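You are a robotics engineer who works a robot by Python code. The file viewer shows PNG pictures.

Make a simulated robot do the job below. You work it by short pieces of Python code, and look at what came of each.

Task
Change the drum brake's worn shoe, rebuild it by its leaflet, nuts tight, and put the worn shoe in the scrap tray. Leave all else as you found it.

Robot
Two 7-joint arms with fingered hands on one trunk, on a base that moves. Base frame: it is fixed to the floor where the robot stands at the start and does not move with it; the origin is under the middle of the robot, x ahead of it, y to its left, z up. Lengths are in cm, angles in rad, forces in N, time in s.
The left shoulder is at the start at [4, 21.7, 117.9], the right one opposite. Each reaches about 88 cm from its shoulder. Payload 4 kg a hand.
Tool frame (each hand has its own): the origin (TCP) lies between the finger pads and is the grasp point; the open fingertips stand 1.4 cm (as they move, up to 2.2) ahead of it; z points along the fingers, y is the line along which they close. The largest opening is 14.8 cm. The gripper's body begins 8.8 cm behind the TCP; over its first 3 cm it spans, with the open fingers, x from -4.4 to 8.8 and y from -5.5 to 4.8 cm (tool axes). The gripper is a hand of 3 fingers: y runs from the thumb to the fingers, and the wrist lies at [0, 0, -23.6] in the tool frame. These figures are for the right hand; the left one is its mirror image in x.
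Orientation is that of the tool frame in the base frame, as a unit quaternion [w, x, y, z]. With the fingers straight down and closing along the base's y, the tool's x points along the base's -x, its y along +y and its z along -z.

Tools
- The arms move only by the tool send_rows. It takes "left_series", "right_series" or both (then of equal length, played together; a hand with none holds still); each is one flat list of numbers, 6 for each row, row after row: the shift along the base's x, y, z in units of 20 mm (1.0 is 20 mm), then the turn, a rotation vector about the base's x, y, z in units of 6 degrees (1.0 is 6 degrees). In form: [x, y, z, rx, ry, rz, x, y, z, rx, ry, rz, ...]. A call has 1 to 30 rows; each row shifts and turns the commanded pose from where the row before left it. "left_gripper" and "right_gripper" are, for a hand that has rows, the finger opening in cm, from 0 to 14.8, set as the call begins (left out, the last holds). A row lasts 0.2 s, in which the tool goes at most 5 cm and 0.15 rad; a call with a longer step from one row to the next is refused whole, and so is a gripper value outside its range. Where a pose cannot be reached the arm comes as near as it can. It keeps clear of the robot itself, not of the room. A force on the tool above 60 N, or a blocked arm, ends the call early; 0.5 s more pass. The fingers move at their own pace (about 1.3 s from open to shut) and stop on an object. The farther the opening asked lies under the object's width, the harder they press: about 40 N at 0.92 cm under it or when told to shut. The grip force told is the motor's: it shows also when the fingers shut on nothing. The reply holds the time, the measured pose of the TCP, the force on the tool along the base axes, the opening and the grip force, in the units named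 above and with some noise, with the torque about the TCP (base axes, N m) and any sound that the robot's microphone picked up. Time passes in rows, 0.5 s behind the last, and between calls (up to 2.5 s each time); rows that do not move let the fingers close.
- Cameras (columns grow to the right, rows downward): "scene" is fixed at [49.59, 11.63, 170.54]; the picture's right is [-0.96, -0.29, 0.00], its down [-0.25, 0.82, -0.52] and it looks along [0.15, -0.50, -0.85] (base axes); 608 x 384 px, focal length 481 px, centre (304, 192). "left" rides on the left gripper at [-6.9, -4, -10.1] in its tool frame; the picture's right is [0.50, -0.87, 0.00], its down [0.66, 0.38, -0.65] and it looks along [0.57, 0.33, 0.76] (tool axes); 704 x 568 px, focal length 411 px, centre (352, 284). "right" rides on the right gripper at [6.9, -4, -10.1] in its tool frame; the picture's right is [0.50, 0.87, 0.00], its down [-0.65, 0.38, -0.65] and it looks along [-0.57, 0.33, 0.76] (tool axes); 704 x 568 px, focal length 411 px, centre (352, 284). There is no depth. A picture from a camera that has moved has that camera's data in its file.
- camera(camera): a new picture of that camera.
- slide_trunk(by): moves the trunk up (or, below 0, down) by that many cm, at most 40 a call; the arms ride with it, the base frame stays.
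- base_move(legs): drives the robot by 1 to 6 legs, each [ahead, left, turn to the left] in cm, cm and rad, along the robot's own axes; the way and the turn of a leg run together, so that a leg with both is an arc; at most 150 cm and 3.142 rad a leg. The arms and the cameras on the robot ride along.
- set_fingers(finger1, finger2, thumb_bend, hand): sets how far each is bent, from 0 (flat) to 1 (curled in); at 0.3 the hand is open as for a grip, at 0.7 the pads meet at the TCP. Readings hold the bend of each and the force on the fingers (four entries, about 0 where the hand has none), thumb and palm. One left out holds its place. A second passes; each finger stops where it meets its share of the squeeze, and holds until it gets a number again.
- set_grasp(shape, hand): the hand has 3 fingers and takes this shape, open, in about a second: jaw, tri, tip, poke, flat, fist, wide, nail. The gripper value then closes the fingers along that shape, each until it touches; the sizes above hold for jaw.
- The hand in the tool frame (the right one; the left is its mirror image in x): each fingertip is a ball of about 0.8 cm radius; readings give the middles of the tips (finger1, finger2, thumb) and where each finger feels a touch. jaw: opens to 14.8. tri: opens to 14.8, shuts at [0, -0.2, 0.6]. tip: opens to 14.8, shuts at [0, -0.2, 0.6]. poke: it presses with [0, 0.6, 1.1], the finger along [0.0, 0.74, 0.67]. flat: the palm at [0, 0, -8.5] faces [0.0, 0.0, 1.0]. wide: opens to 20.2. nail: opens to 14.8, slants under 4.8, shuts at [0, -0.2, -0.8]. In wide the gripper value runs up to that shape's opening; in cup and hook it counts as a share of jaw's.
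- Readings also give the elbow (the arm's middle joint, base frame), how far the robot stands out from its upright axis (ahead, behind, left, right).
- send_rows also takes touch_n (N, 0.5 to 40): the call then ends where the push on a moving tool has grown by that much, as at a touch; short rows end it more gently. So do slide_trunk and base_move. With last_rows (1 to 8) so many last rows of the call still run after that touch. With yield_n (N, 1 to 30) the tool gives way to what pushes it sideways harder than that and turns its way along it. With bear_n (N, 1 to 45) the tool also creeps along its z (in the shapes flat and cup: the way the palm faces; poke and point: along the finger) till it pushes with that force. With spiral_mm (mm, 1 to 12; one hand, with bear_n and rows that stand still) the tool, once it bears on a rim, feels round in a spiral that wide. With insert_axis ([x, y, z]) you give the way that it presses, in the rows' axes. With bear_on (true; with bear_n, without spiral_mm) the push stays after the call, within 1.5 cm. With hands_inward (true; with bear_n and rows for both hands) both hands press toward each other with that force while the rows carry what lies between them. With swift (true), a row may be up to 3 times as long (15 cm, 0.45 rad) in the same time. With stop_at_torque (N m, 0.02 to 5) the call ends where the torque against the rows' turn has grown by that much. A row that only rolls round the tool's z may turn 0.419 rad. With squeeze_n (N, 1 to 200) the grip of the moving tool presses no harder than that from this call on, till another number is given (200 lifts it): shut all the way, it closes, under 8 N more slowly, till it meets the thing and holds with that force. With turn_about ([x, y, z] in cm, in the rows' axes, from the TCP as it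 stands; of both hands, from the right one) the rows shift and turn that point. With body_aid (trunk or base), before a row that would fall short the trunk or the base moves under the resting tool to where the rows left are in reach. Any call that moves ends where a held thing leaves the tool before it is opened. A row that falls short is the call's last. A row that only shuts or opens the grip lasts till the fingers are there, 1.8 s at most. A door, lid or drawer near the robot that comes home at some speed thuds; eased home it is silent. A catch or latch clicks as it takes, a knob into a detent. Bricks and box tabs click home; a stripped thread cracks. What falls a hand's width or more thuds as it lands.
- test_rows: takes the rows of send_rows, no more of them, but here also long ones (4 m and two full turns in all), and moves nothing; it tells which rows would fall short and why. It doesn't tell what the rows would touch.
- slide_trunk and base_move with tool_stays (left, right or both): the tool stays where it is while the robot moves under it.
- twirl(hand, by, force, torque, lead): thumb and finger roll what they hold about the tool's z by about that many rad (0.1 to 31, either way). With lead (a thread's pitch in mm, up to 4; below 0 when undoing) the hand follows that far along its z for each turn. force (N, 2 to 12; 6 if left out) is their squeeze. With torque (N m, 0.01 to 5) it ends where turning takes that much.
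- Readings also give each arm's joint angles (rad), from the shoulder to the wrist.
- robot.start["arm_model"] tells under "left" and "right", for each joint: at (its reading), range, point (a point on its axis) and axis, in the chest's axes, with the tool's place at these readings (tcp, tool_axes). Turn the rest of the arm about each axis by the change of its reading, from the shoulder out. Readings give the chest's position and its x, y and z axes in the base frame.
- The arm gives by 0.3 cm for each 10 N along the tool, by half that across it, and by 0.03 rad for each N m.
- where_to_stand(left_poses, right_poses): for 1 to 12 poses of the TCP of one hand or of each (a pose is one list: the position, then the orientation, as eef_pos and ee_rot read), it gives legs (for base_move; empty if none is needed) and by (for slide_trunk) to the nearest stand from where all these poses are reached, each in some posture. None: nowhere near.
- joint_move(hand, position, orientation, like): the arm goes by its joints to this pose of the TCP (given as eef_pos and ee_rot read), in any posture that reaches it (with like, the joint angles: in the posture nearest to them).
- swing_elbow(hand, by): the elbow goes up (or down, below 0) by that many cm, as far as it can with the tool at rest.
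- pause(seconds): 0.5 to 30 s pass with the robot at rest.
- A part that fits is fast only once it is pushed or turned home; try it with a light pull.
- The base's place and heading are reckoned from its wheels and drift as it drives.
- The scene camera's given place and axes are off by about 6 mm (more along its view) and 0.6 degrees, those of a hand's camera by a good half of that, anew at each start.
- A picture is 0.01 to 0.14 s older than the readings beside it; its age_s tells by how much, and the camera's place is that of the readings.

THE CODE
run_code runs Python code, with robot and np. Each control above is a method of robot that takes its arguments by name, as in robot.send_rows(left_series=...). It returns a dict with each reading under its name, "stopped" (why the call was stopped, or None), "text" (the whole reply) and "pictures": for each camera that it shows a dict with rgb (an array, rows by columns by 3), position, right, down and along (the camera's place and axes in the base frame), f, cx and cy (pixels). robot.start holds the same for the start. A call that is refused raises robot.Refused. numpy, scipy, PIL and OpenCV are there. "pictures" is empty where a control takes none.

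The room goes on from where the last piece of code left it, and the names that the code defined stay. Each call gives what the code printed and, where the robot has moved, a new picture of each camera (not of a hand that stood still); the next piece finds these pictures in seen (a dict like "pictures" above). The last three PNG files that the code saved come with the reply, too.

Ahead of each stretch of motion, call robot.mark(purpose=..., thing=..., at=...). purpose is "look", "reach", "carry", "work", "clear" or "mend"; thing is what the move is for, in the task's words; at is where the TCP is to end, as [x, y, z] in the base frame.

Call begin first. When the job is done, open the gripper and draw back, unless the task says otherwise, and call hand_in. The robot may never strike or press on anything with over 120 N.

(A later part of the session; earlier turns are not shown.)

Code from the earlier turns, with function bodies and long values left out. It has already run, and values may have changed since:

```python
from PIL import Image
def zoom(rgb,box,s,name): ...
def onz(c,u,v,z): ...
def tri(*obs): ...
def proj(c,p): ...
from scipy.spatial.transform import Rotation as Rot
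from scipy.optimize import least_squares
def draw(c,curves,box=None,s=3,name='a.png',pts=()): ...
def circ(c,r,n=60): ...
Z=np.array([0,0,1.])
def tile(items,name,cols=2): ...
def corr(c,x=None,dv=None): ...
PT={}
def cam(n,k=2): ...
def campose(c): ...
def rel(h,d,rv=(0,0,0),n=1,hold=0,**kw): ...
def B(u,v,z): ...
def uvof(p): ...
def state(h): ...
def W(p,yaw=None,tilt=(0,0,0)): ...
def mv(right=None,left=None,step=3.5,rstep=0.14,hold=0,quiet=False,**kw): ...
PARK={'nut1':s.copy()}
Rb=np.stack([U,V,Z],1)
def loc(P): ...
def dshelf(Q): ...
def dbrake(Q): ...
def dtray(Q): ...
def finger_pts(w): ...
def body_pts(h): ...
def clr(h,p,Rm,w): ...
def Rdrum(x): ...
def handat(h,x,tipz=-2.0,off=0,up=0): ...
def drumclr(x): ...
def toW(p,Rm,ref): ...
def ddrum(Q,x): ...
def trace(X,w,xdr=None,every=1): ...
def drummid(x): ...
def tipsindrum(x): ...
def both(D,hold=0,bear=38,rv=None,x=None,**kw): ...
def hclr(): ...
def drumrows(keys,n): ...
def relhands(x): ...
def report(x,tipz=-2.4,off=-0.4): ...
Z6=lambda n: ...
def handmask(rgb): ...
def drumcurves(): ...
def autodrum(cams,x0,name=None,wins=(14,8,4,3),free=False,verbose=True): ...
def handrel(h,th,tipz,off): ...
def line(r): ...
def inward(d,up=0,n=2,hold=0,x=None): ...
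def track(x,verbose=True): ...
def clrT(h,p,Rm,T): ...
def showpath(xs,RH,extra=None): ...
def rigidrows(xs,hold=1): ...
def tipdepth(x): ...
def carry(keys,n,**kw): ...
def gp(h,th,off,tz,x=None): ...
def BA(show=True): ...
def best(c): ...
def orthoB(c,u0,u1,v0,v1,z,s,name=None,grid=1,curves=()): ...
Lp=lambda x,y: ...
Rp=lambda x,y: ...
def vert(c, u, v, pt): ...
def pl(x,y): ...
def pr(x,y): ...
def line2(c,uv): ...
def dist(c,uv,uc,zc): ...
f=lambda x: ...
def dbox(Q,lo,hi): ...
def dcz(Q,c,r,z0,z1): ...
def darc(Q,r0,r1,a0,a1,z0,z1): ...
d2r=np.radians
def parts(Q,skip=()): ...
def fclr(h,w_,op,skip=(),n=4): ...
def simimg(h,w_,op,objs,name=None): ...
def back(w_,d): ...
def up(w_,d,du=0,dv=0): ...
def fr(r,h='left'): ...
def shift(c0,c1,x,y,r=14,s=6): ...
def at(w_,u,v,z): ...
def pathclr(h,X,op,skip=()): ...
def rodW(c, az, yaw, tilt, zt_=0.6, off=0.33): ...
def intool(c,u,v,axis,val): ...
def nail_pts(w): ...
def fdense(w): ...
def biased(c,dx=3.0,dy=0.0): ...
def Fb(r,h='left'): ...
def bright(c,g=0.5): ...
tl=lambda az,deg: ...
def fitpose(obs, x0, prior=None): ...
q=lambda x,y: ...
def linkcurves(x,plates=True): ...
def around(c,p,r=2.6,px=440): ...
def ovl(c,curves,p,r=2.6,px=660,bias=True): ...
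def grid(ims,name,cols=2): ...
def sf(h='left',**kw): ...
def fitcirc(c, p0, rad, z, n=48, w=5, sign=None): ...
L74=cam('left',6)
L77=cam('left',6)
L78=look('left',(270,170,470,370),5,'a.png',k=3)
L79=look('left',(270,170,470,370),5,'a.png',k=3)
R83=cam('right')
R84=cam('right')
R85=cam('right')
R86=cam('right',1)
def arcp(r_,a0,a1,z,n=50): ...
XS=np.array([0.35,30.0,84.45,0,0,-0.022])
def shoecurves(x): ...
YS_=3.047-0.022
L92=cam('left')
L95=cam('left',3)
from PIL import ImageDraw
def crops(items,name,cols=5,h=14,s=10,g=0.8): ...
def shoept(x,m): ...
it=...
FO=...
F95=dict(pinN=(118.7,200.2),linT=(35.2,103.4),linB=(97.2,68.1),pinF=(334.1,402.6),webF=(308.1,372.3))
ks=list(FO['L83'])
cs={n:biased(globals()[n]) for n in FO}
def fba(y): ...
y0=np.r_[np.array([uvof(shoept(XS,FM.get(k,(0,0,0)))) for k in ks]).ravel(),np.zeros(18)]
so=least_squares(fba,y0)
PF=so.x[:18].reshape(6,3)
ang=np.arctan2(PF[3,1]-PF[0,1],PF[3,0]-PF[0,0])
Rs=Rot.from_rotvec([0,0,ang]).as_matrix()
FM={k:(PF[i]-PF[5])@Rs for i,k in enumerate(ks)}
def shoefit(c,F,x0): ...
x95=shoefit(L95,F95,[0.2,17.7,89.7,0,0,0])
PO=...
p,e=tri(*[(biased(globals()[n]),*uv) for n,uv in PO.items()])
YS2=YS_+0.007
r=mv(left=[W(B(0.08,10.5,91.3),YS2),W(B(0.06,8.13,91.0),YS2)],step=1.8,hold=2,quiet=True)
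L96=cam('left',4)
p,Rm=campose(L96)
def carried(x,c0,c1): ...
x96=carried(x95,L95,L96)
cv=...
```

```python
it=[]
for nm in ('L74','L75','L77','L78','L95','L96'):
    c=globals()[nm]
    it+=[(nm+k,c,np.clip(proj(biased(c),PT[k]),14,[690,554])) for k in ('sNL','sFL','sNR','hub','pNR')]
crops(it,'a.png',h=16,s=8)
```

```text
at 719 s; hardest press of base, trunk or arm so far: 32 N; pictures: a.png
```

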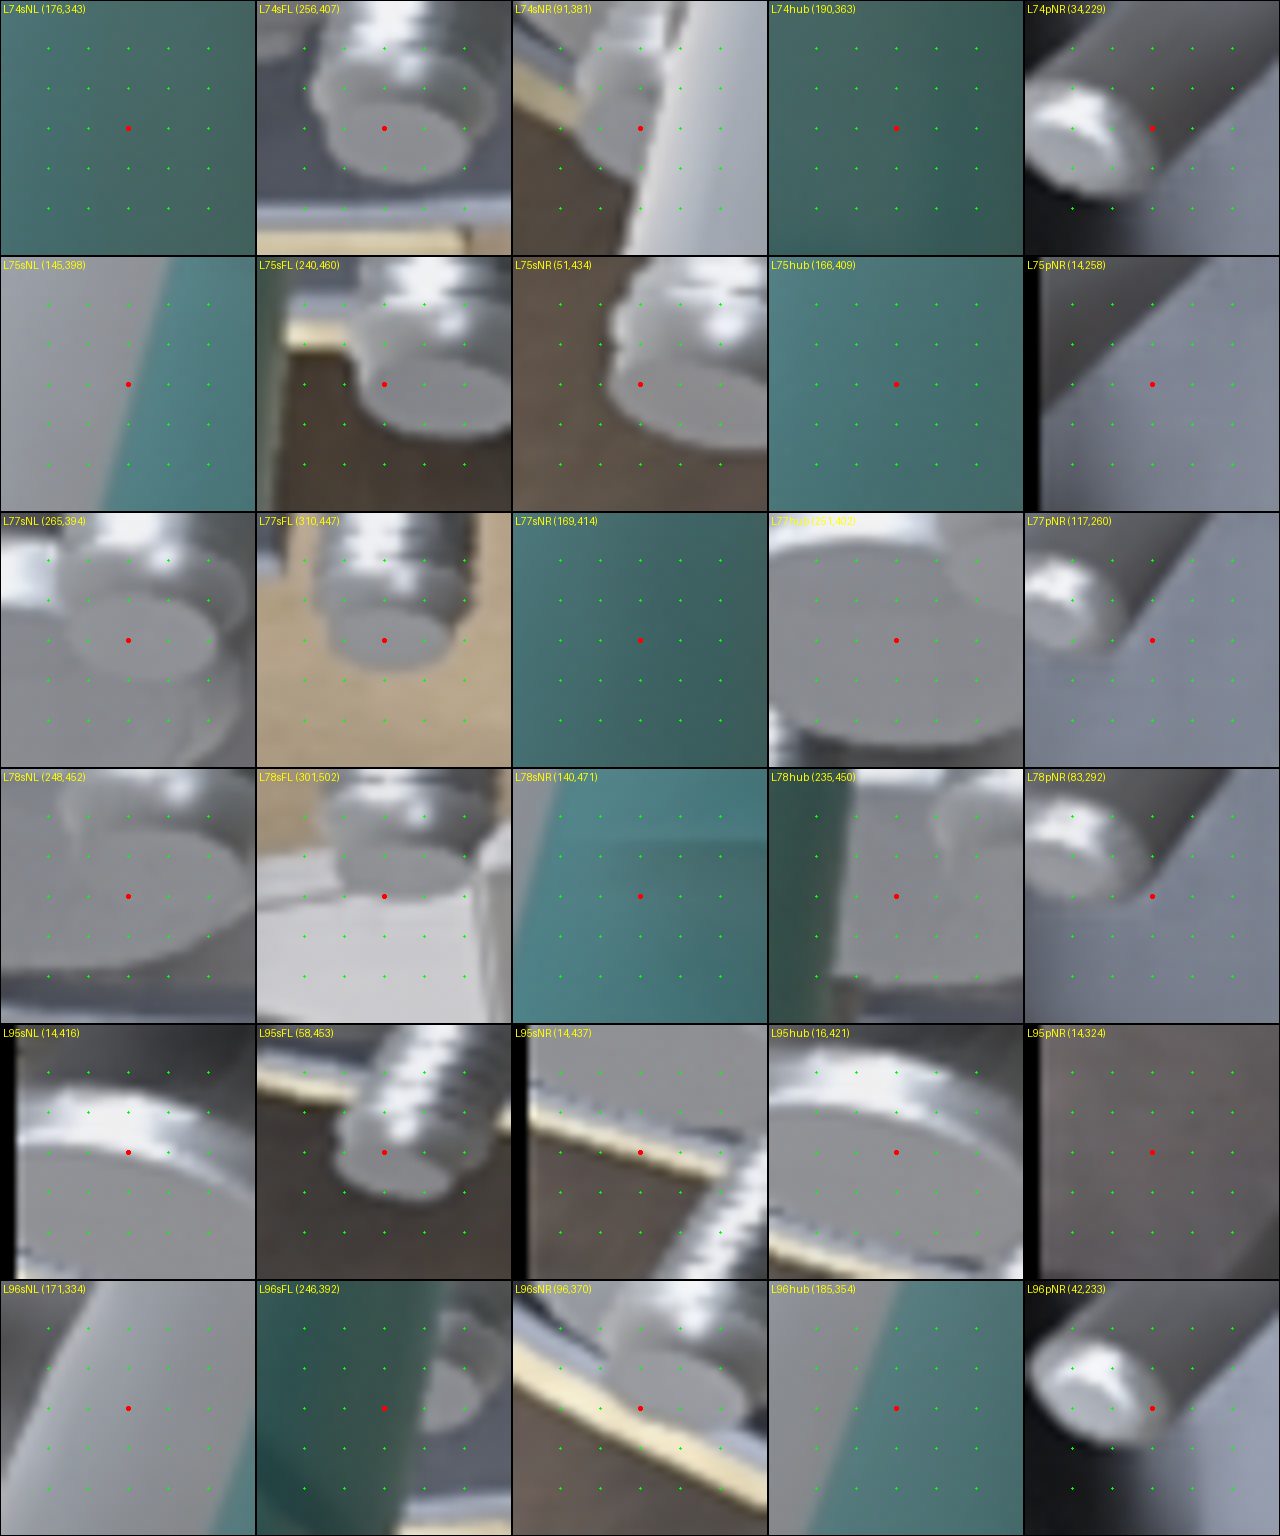

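```python
s=state('left');w=up(s,-0.25,-0.06,0.19)
r=mv(left=[w],hold=1,quiet=True);fr(r)
r=mv(left=[up(w,-1.3)],step=0.16,quiet=True,touch_n=2.0);fr(r);print(r['left_wrist_torque'])
L97=cam('left',2)
print({k:shift(L95,L97,int(v[0]),int(v[1]),r=8,s=8) for k,v in F95.items()})
```

```text
t 719.7 p [ 0.03  8.26 90.79] Fm [ 0.1 -0.3 -2.1] w 0.86 gf 35.3 ff [0.0, 0.0, 0.0, 0.1, 33.1, 0.0] tips [[-0.48, 0.43, 0.47], [0.37, 0.3, 0.4], [0.0, -1.45, 0.5]] touch [None, None, [-0.03, -1.04, 0.48]] 
t 722.2 p [ 0.    8.32 89.46] Fm [ 0.1 -0.2 -2.6] w 0.86 gf 34.1 ff [0.0, 0.0, 0.1, 0.0, 33.0, 0.0] tips [[-0.48, 0.43, 0.47], [0.37, 0.3, 0.4], [0.0, -1.45, 0.5]] touch [None, None, [-0.03, -0.98, 0.43]] 
[0.03, 0.03, 0.02]
{'pinN': (np.float64(0.25), np.float64(-0.5), 0.984), 'linT': (np.float64(-0.75), np.float64(-1.0), 0.834), 'linB': (np.float64(1.25), np.float64(-1.0), 0.908), 'pinF': (np.float64(-0.25), np.float64(-0.75), 0.954), 'webF': (np.float64(1.0), np.float64(0.25), 0.4)}
at 722 s; hardest press of base, trunk or arm so far: 32 N; pictures: scene, left
```

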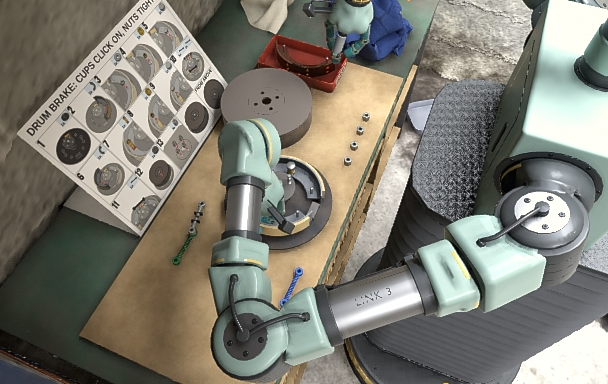

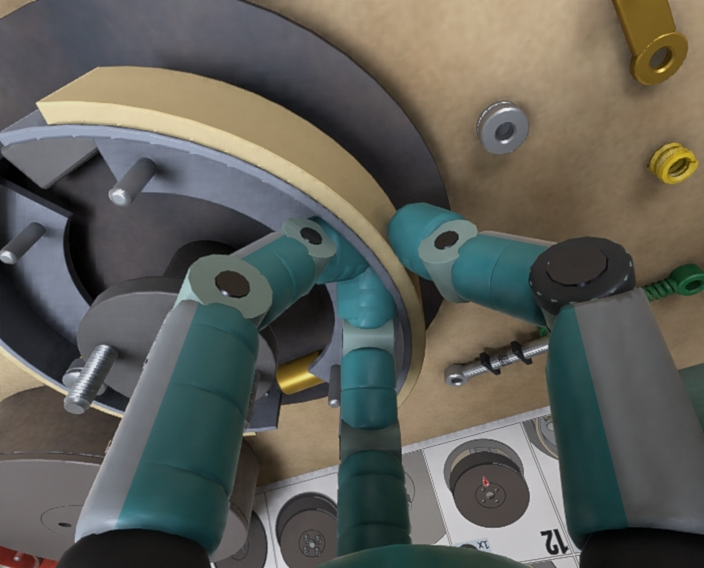

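```python
x97=carried(x95,L95,L97);print(x97[:3].round(2),np.degrees(x97[3:]).round(1))
pn=shoept(x97,FM['pinN']);pf=shoept(x97,FM['pinF']);print('new pins',uvof(pn).round(2),uvof(pf).round(2))
it=[('L97pNR',L97,(14,257)),('L96pNR',L96,(35,233)),('L95pFR',L95,(101,432)),('R85pFR',R85,proj(corr(R85),PT['pFR'])),('R85pNR',R85,proj(corr(R85),B(-5.9,-3.4,87.85))),('R84pFR',R84,(690,262)),('R86',R86,(20,20)),('L77pNR',L77,(105,256)),('L74pNR',L74,(24,232)),('R83pFR',R83,(690,262))]
crops(it,'a.png')
zoom(bright(R85,0.75)['rgb'],(370,150,620,370),5,'b.png')
```

```text
[ 0.18  6.51 87.66] [ 0.7  0.4 -1.9]
new pins [-5.67  3.47 89.62] [ 5.75  3.09 89.46]
at 722 s; hardest press of base, trunk or arm so far: 32 N; pictures: a.png, b.png
```

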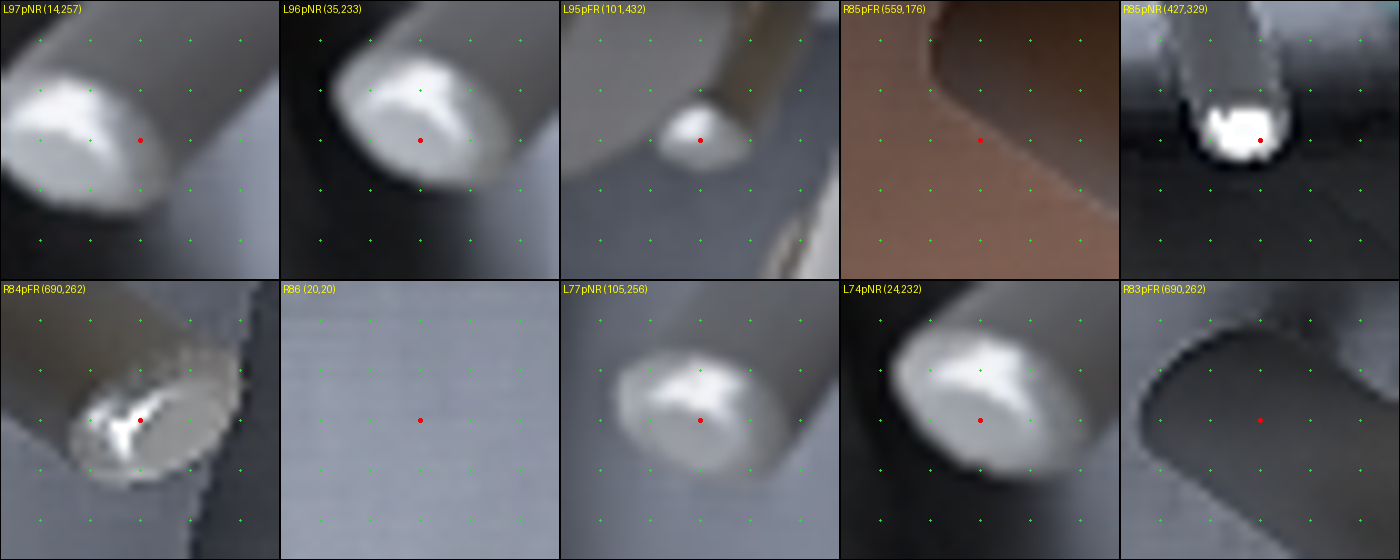

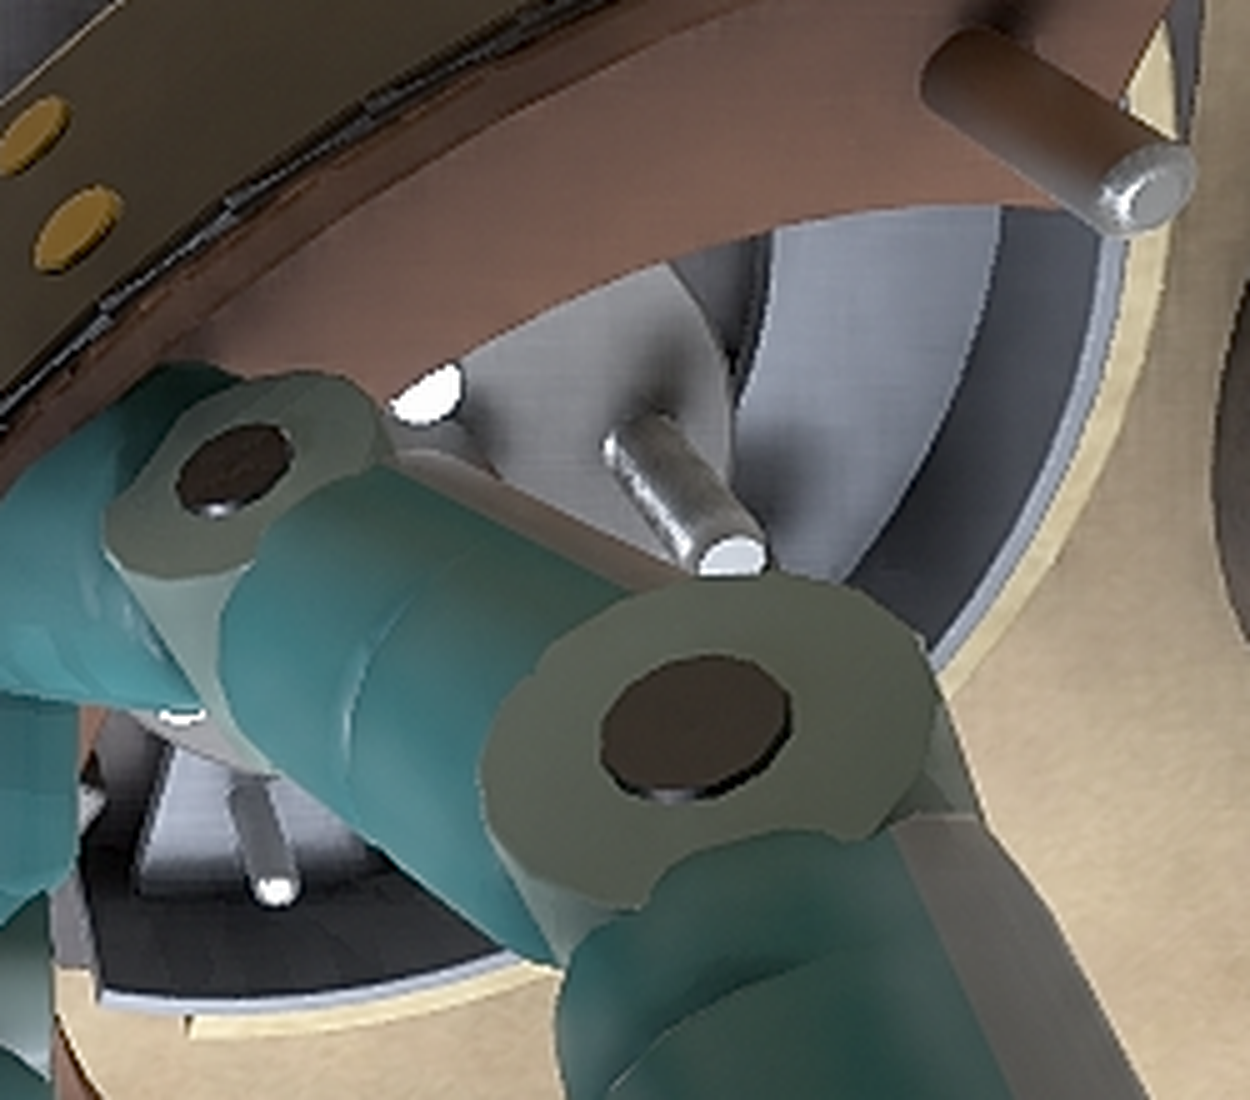

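```python
ob=[(biased(L97),6.0,259.3),(biased(L96),33.6,233.9),(biased(L77),104.0,257.7),(biased(L74),22.6,233.1),(corr(R85),425.2,328.4)]
p,e=tri(*ob);print('pNR',uvof(p).round(2),e.round(2))
for o in ob: print('  ',uvof(onz(*o,87.9)).round(2),uvof(onz(*o,87.8)).round(2))
ob=[(biased(L95),101.0,433.2),(corr(R84),694.5,262.8)]
p,e=tri(*ob);print('pFR',uvof(p).round(2),e.round(2))
for o in ob: print('  ',uvof(onz(*o,87.9)).round(2),uvof(onz(*o,87.8)).round(2))
print('old pFL R83',uvof(onz(corr(R83),(594)/1.6+230,244/1.6+40,87.9)).round(2))
```

```text
pNR [-5.92 -3.42 87.9 ] [0.06 0.05 0.11 0.12 0.15]
   [-5.93 -3.51 87.9 ] [-5.92 -3.64 87.8 ]
   [-5.88 -3.36 87.9 ] [-5.87 -3.47 87.8 ]
   [-6.02 -3.45 87.9 ] [-5.98 -3.55 87.8 ]
   [-5.84 -3.58 87.9 ] [-5.83 -3.7  87.8 ]
   [-5.84 -3.24 87.9 ] [-5.9  -3.31 87.8 ]
pFR [ 5.72 -3.44 87.87] [0.06 0.06]
   [ 5.71 -3.51 87.9 ] [ 5.8  -3.71 87.8 ]
   [ 5.74 -3.31 87.9 ] [ 5.74 -3.44 87.8 ]
old pFL R83 [ 5.8   3.53 87.9 ]
at 722 s; hardest press of base, trunk or arm so far: 32 N; pictures: none, as the robot has not moved
```

```python
s=state('left');w=up(s,-1.0,-0.05,0.0);w[3]+=0.03
r=mv(left=[w],step=0.3,quiet=True,touch_n=3);fr(r)
if not r['stopped']:
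    r=mv(left=[up(w,-1.1)],step=0.18,quiet=True,touch_n=3.0);fr(r)
print(r['left_wrist_torque'],uvof(state('left')[:3]).round(2))
L98=cam('left',2)
print({k:shift(L95,L98,int(v[0]),int(v[1]),r=8,s=8) for k,v in F95.items()})
x98=carried(x95,L95,L98);print(x98[:3].round(2),np.degrees(x98[3:]).round(1))
```

```text
t 723.6 p [-0.08  8.19 88.44] Fm [ 0.5  0.2 -1.5] w 0.86 gf 34.8 ff [0.0, 0.1, 0.0, 0.1, 33.0, 0.0] tips [[-0.48, 0.43, 0.47], [0.37, 0.3, 0.4], [0.0, -1.45, 0.5]] touch [None, None, [0.02, -0.97, 0.46]] 
t 726.2 p [-0.04  8.17 87.48] Fm [ 0.4  1.3 -1.2] w 0.86 gf 35.1 ff [0.1, 0.1, 0.0, 0.0, 34.4, 0.0] tips [[-0.48, 0.43, 0.47], [0.37, 0.3, 0.4], [0.0, -1.45, 0.5]] touch [None, None, [-0.01, -1.06, 0.51]] stopped in row 9 (left hand): the force on the tool changed by as much as was asked; the commanded pose now lies on the row's line, as far along as the tool got
[0.02, 0.01, 0.0] [-0.    8.32 87.49]
{'pinN': (np.float64(-0.75), np.float64(1.0), 0.977), 'linT': (np.float64(-3.0), np.float64(-1.5), 0.828), 'linB': (np.float64(-2.0), np.float64(0.5), 0.893), 'pinF': (np.float64(0.25), np.float64(1.75), 0.735), 'webF': (np.float64(-5.75), np.float64(-8.0), 0.027)}
[ 0.24  6.44 85.68] [ 0.8  0.2 -0.2]
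at 726 s; hardest press of base, trunk or arm so far: 32 N; pictures: scene, left
```

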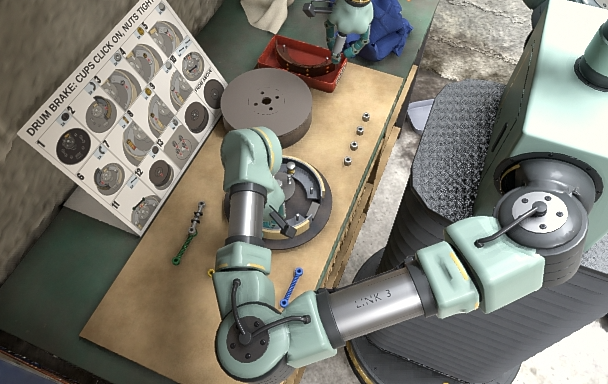

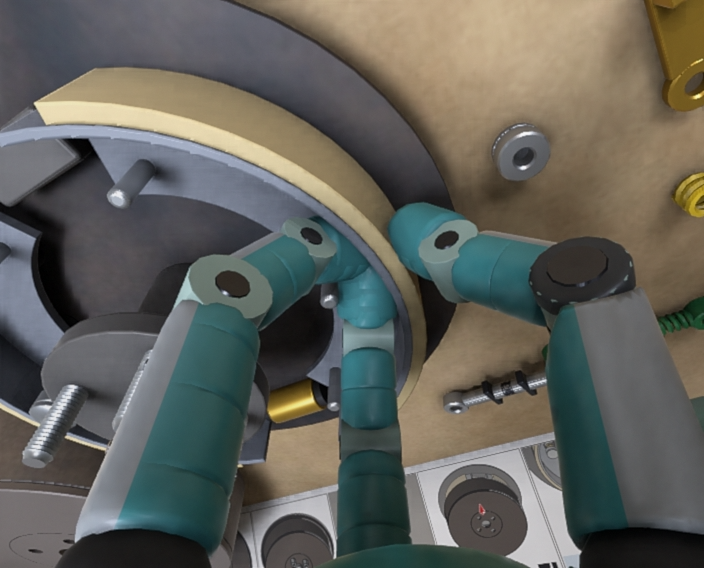

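```python
s=state('left')
r=mv(left=[up(s,-0.12,0,-0.05)],hold=1,quiet=True);fr(r)
robot.mark(purpose='clear',thing='new shoe',at=[float(a) for a in B(0,8.2,90.5)])
r=rel('left',Z*0,n=2,quiet=True,left_gripper=2.3);fr(r)
s=state('left')
r=mv(left=[up(s,3.2)],step=1.2,quiet=True);fr(r)
L99=cam('left',3)
Image.fromarray(np.asarray(bright(L99,0.75)['rgb']).astype(np.uint8)).resize((1408,1136),Image.LANCZOS).save('a.png')
print(PARK['lever'],uvof(PARK['lever'][:3]))
```

```text
t 726.7 p [-0.04  8.17 87.48] Fm [ 0.3  2.2 -0.5] w 0.86 gf 35.0 ff [0.1, 0.0, 0.1, 0.1, 34.4, 0.0] tips [[-0.48, 0.43, 0.47], [0.37, 0.3, 0.4], [0.0, -1.45, 0.5]] touch [None, None, [0.02, -1.0, 0.53]] 
t 728.4 p [-0.1   8.13 87.45] Fm [-0.2  0.7  0.3] w 2.23 gf 0.1 ff [0.0, 0.0, 0.0, 0.0, 0.0, 0.0] tips [[-1.75, 0.98, 0.56], [1.65, 0.97, 0.61], [0.06, -1.83, 0.68]] touch None 
t 729.7 p [-0.06  8.25 90.57] Fm [ 0.2 -0.1  0.5] w 2.23 gf 0.0 ff [0.0, 0.1, 0.0, 0.0, 0.0, 0.0] tips [[-1.75, 0.98, 0.56], [1.65, 0.97, 0.61], [0.06, -1.83, 0.68]] touch None 
[ 68.17 -17.45  85.29   3.22   0.    -0.     0.  ] [-2.25 18.85 85.29]
at 730 s; hardest press of base, trunk or arm so far: 32 N; pictures: scene, left, a.png
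```

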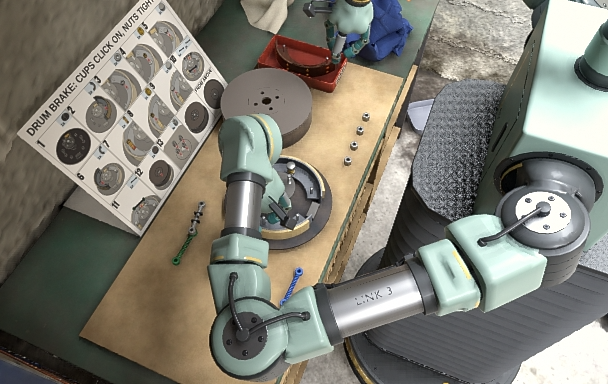

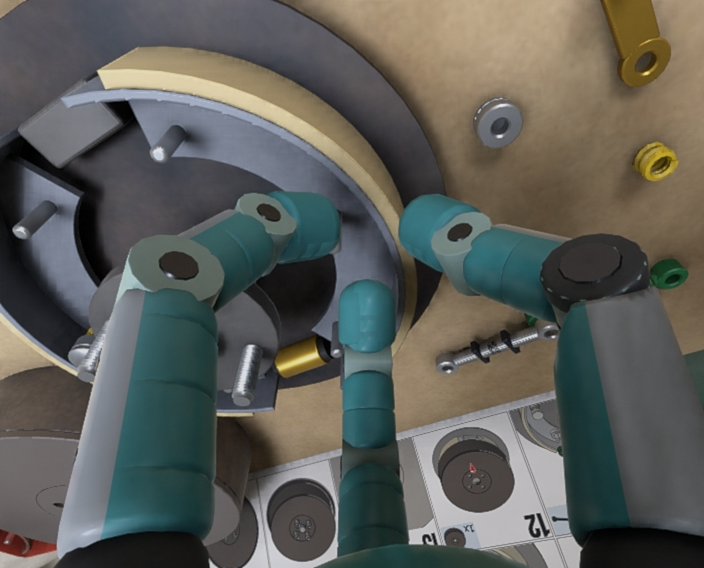

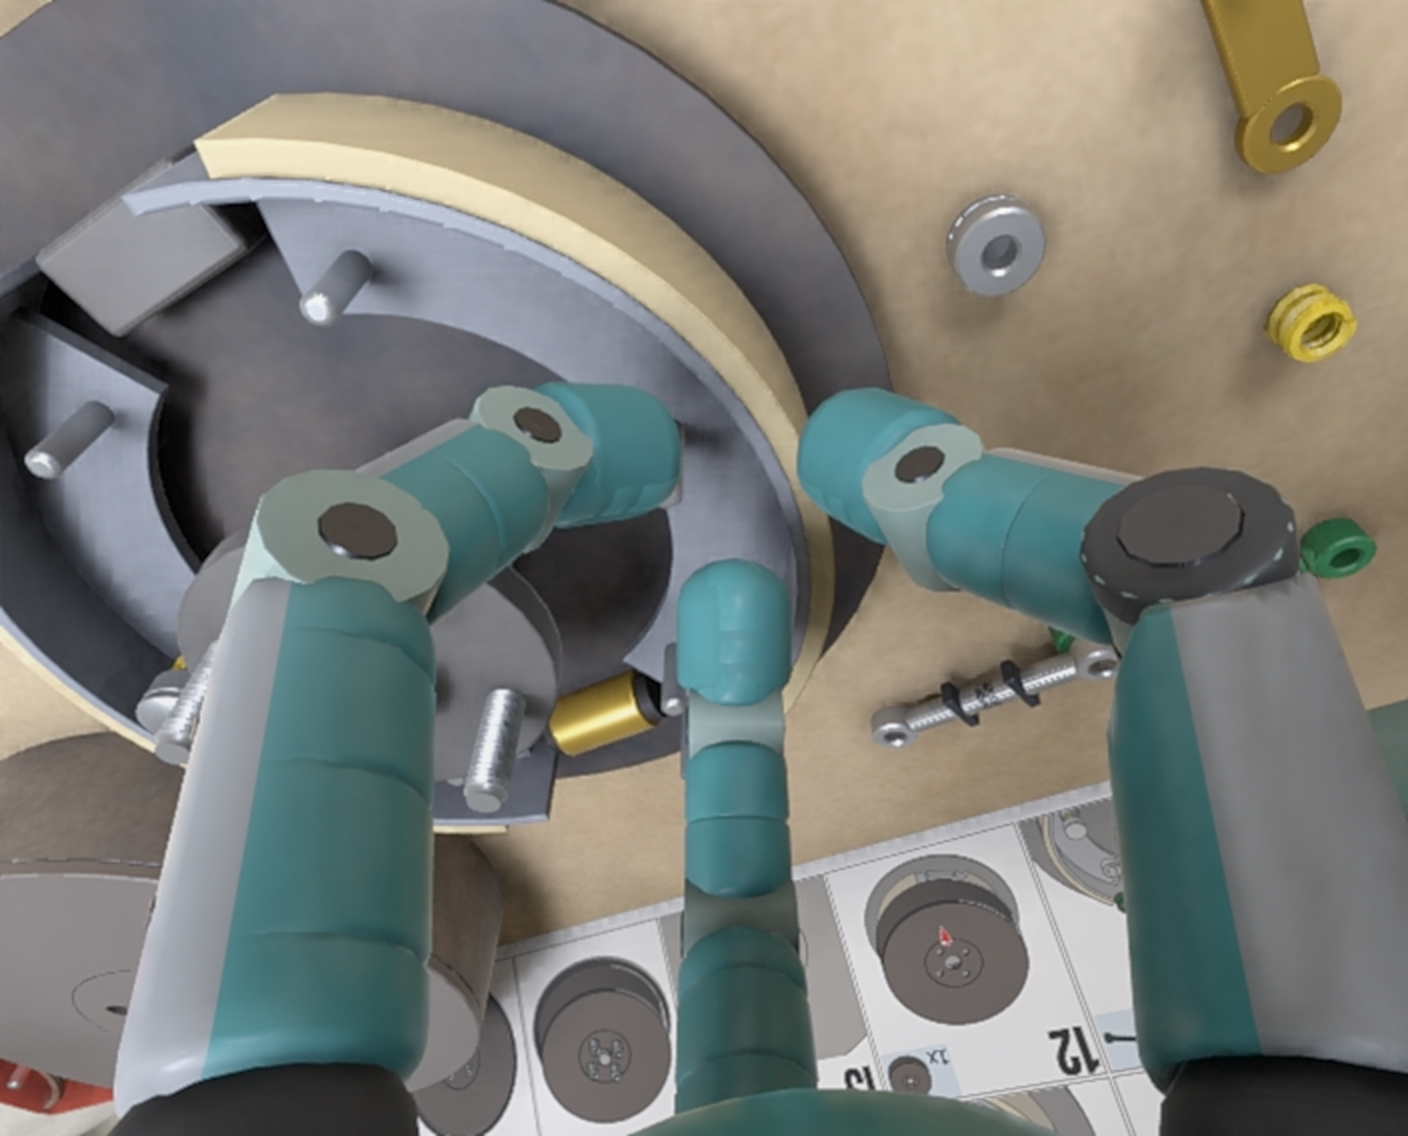

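```python
xg=np.array([0.2,6.48,85.85,0,0,0]);cb=biased(L99)
it=[(k,L99,proj(cb,shoept(xg,FM[k]))) for k in F95]+[('pNR',L99,proj(cb,B(-5.9,-3.42,87.88))),('sFL',L99,proj(cb,PT['sFL'])),('eye',L99,(645,62)),('cup',L99,(499,124)),('ys',L99,(657,164))]
crops(it,'a.png')
orthoB(cb,-4,8,11,23,83.55,70,'b.png')
```

```text
at 730 s; hardest press of base, trunk or arm so far: 32 N; pictures: a.png, b.png
```

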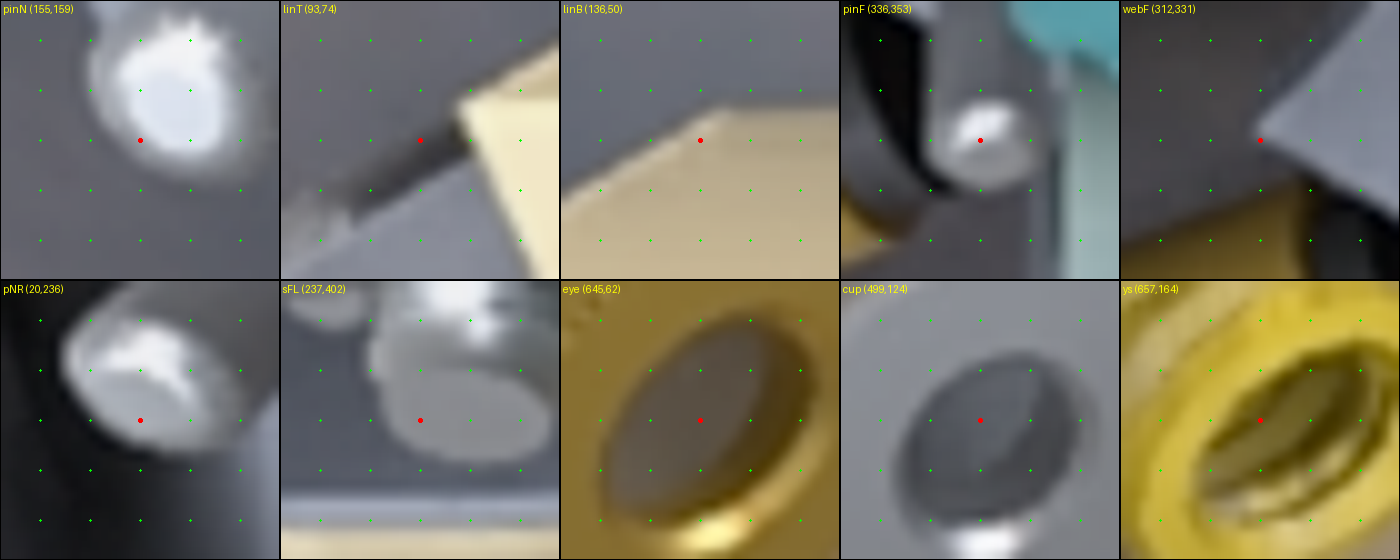

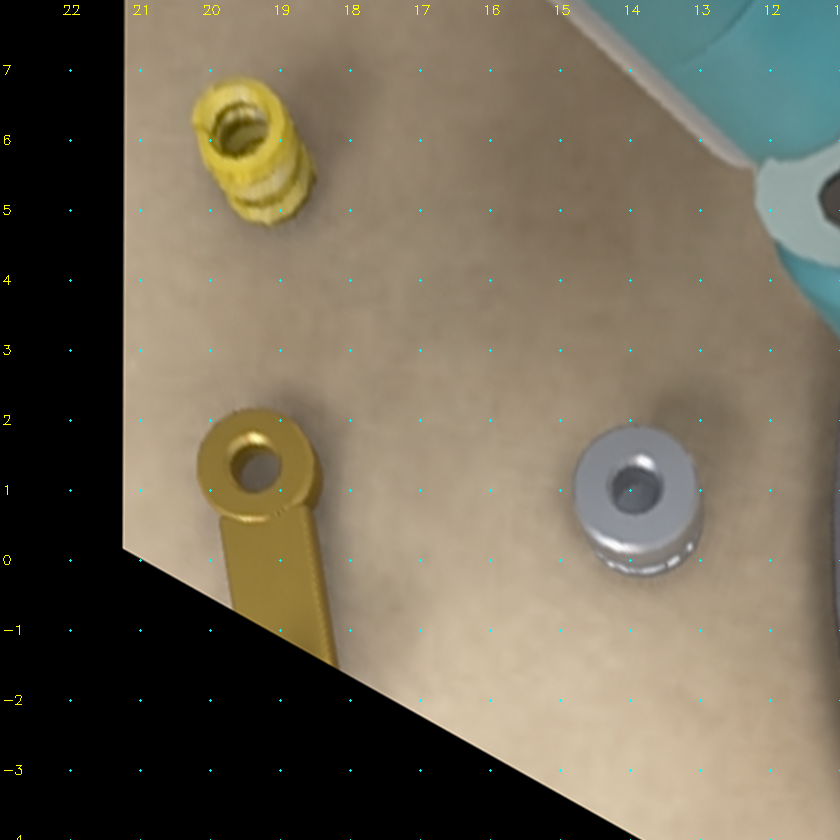

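```python
x99=shoefit(L99,dict(pinN=(158.7,156.3),linT=(96.4,70.2),linB=(138.2,47.0),pinF=(336.3,351.3),webF=(311.3,330.1)),xg)
print('pins',uvof(shoept(x99,FM['pinN'])).round(2),uvof(shoept(x99,FM['pinF'])).round(2),'pNR',uvof(onz(cb,19.2,235.2,87.88)).round(2),'sFL',uvof(onz(cb,241.6,401.4,92.24)).round(2))
g=PARK['lever'].copy()
robot.mark(purpose='reach',thing='brass lever',at=[float(a) for a in g[:3]])
r=mv(left=[W(B(-1.2,14,90.2),3.15),up(g,2.2)],step=2.2,quiet=True,squeeze_n=10);fr(r)
r=sf(finger1=0.645,finger2=0.645,thumb_bend=0.5)
L100=cam('left',3);cb=biased(L100)
i1=orthoB(cb,-5,4,15,23,84.65,70,None);i2=orthoB(cb,-5,4,15,23,83.55,70,None);grid([i1,i2],'a.png')
```

```text
hole [ 0.21  6.53 85.76] deg [-0.8  0.2 -0.6] res [-0.3  0.2  0.3 -0.2 -0.2  0.1 -0.   0.3  0.1 -0.4] hole-TCP [ 0.33 -1.69 -4.81]
pins [-5.57  3.41 87.78] [ 5.86  3.29 87.65] pNR [-5.92 -3.42 87.88] sFL [ 1.9   1.89 92.24]
t 732.0 p [-2.28 18.81 87.43] Fm [-0.   0.3 -0.3] w 2.23 gf 0.1 ff [0.0, 0.1, 0.0, 0.0, 0.1, 0.0] tips [[-1.75, 0.98, 0.56], [1.65, 0.97, 0.61], [0.06, -1.83, 0.68]] touch None 
t 733.4 p [-2.27 18.8  87.44] Fm [ 0.1  0.  -0.1] w 4.02 gf 0.0 ff [0.1, 0.1, 0.0, 0.0, 0.0, 0.0] tips [[-1.62, 0.88, 0.63], [1.59, 0.89, 0.64], [-0.05, -4.33, 0.66]] touch None 
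  bend [0.64, 0.64, 0.51] fingers
at 733 s; hardest press of base, trunk or arm so far: 32 N; pictures: scene, left, a.png
```

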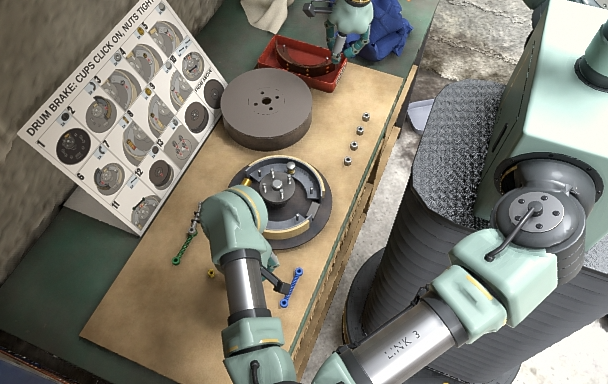

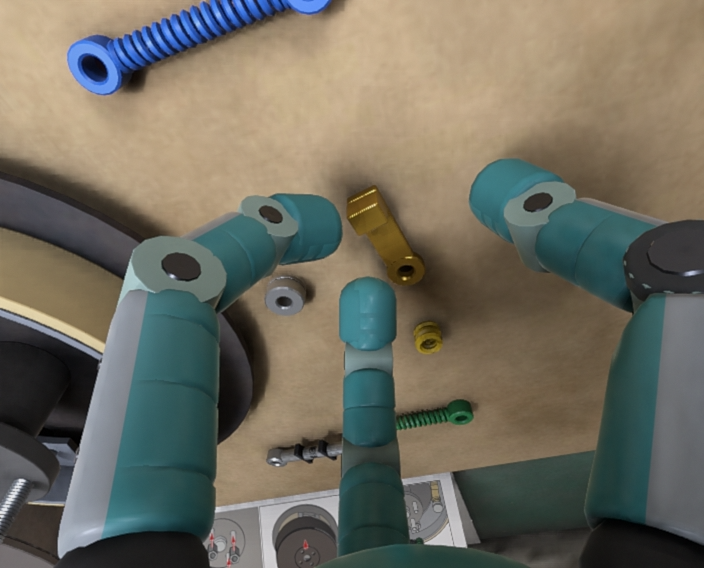

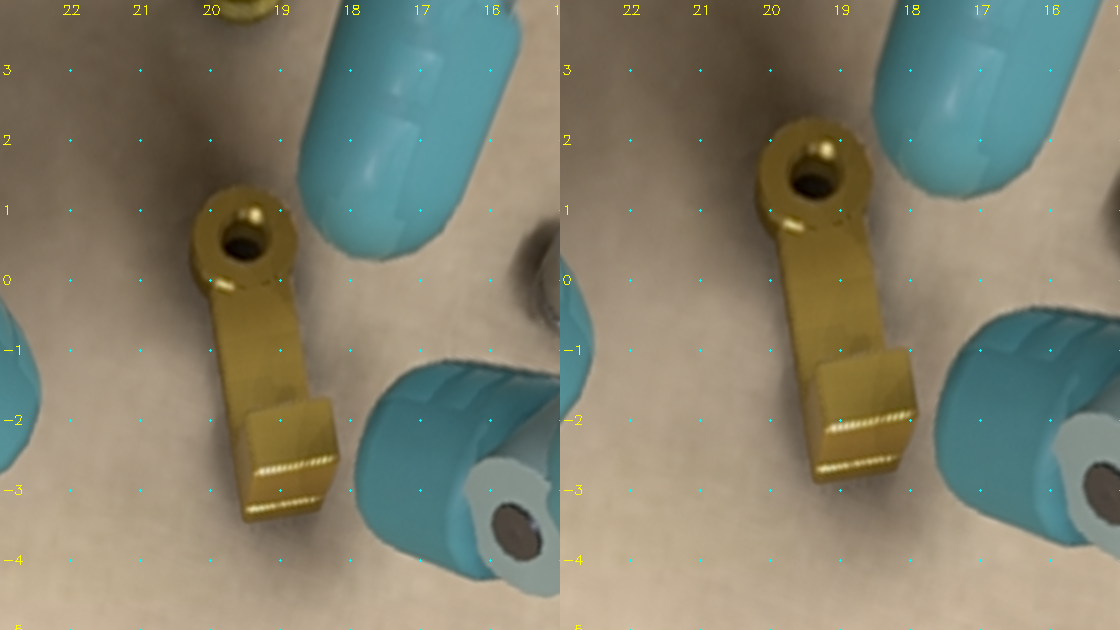

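```python
kn=uvof(onz(cb,*proj(cb,B(-2.2,18.85,84.65)),84.8));print('knob',kn.round(2))
g=W(B(-2.33,19.42,85.22),3.205)
r=mv(left=[up(g,0.7)],step=0.9,quiet=True);r=mv(left=[g],step=0.35,hold=1,quiet=True,touch_n=3);fr(r)
L101=cam('left',2)
r=sf(finger1=0.71,finger2=0.71)
L102=cam('left',2)
tile([(bright(c,0.8),(230,150,470,390),3) for c in (L101,L102,L78,L79)],'a.png')
```

```text
knob [-2.29 18.88 84.8 ]
t 735.2 p [-2.52 19.47 85.12] Fm [ 0.8 -1.3  0.4] w 4.12 gf 0.2 ff [0.0, 0.6, 0.0, 0.0, 0.1, 0.1] tips [[-1.62, 0.88, 0.63], [1.59, 0.89, 0.64], [0.0, -4.54, 0.58]] touch [None, [1.66, 0.72, 1.52], None] 
t 736.5 p [-2.39 19.44 85.39] Fm [ 0.7 -0.4  2.1] w 3.72 gf 3.8 ff [2.9, 4.5, 0.1, 0.0, 0.0, 0.1] tips [[-1.1, 0.64, 0.73], [1.17, 0.65, 0.71], [0.0, -4.54, 0.58]] touch [[-0.53, 0.61, 0.79], [0.74, 0.6, 1.11], None] 
  bend [0.67, 0.67, 0.5] fingers
at 737 s; hardest press of base, trunk or arm so far: 32 N; pictures: scene, left, a.png
```

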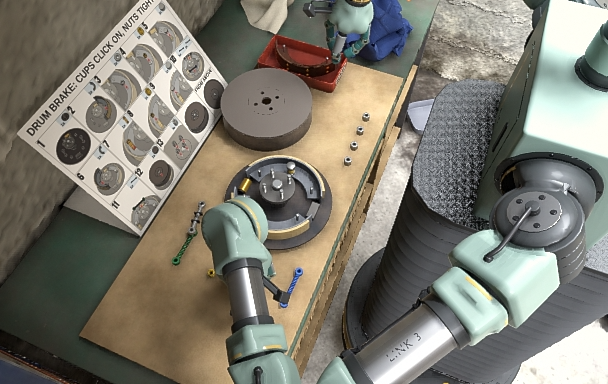

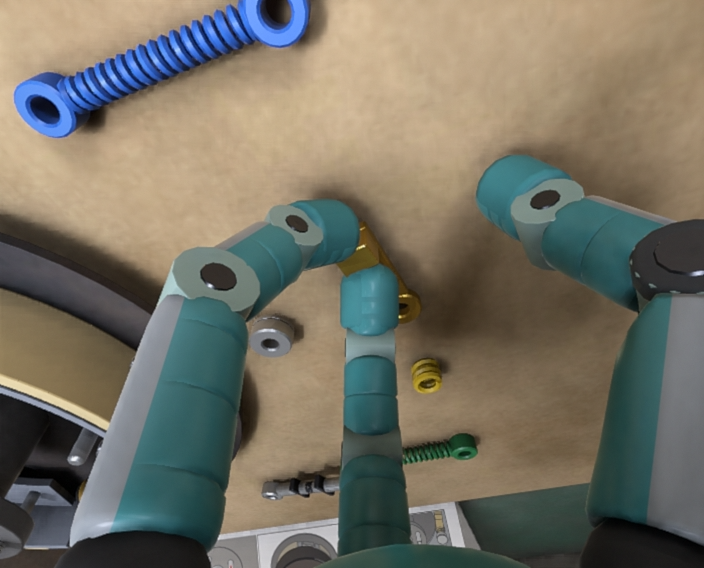

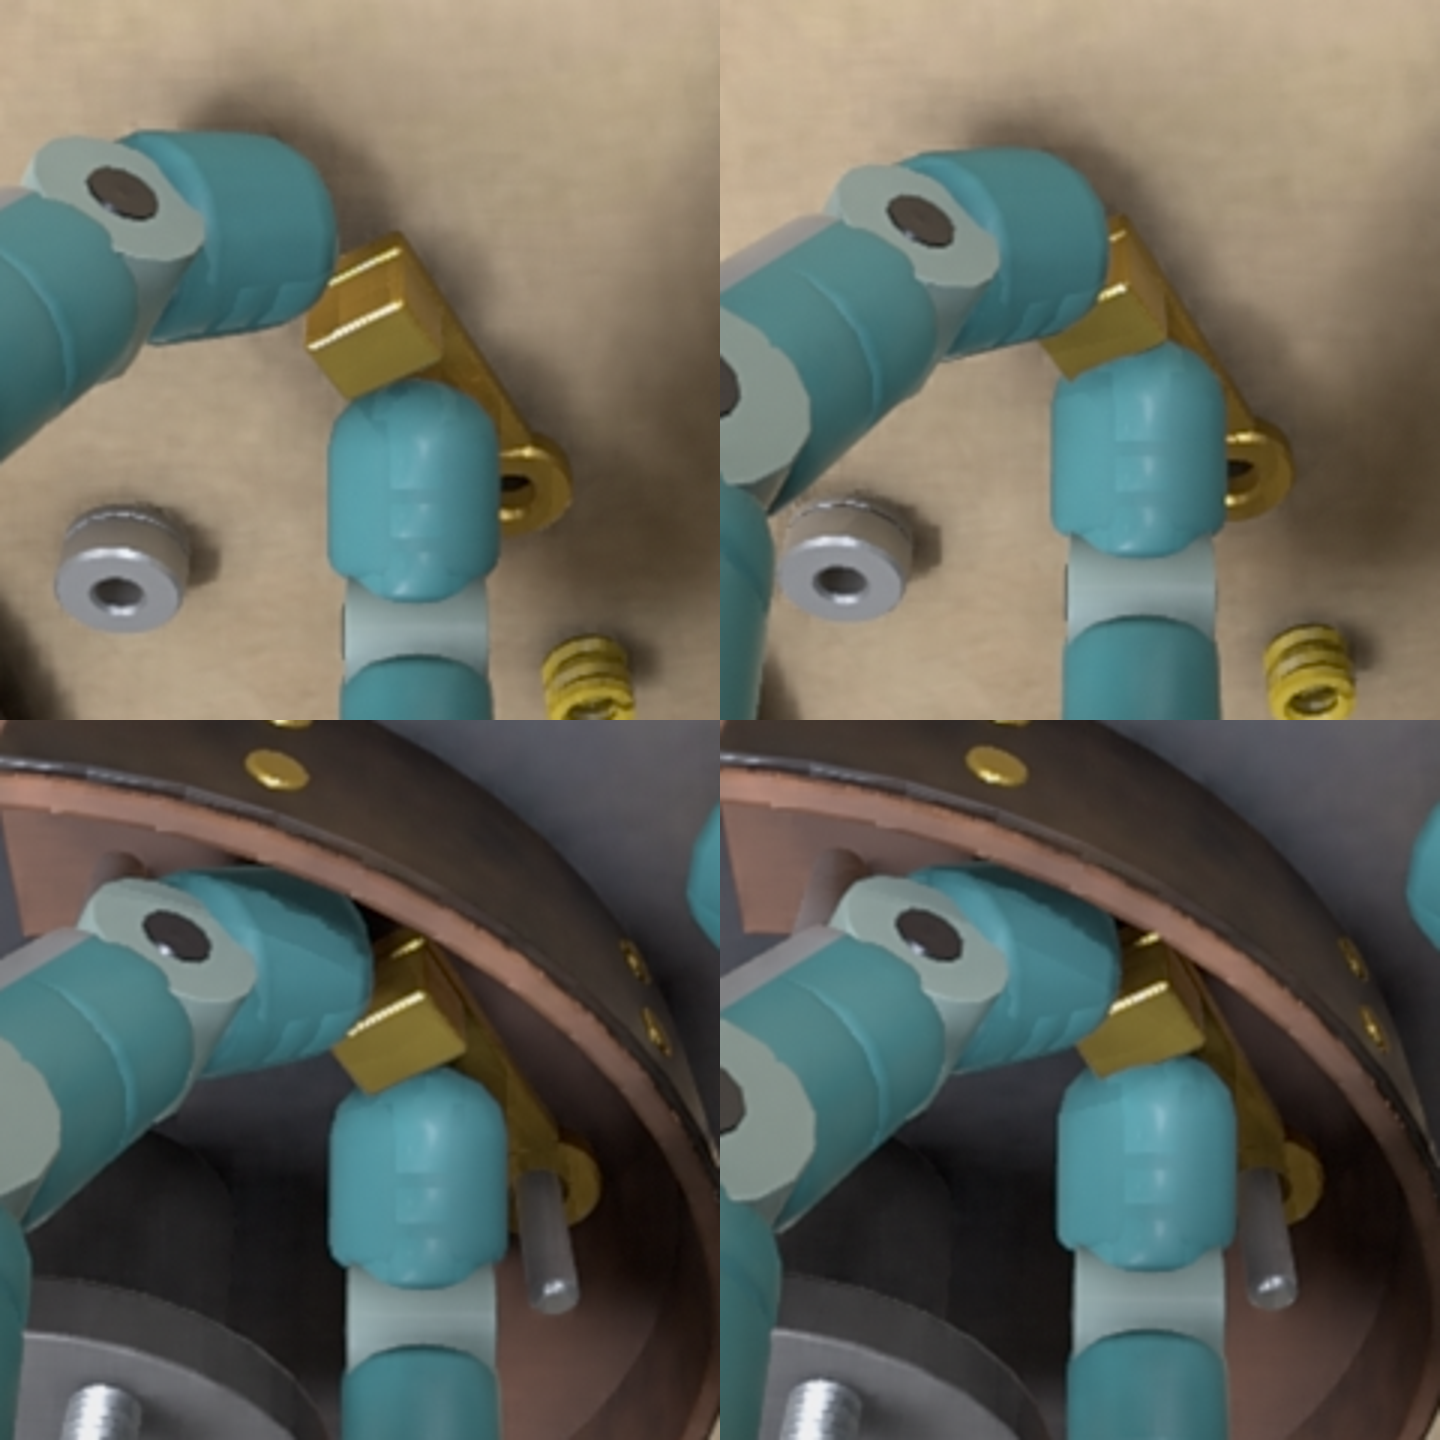

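```python
s=state('left')
robot.mark(purpose='carry',thing='brass lever',at=[float(a) for a in B(-3.55,6.35,87.85)])
r=mv(left=[up(s,1.6)],step=0.6,quiet=True);fr(r)
L103=cam('left',1)
tile([(bright(c,0.8),(280,170,470,360),3.6) for c in (L102,L103)],'a.png')
```

```text
t 737.8 p [-2.33 19.46 86.8 ] Fm [-0.9  0.  -0.6] w 3.71 gf 2.1 ff [2.1, 2.1, 0.0, 0.0, 0.0, 0.0] tips [[-1.1, 0.64, 0.73], [1.17, 0.6, 0.89], [0.0, -4.54, 0.58]] touch [[-0.4, 0.57, 0.74], [0.61, 0.64, 0.8], None]
at 738 s; hardest press of base, trunk or arm so far: 32 N; pictures: scene, left, a.png
```

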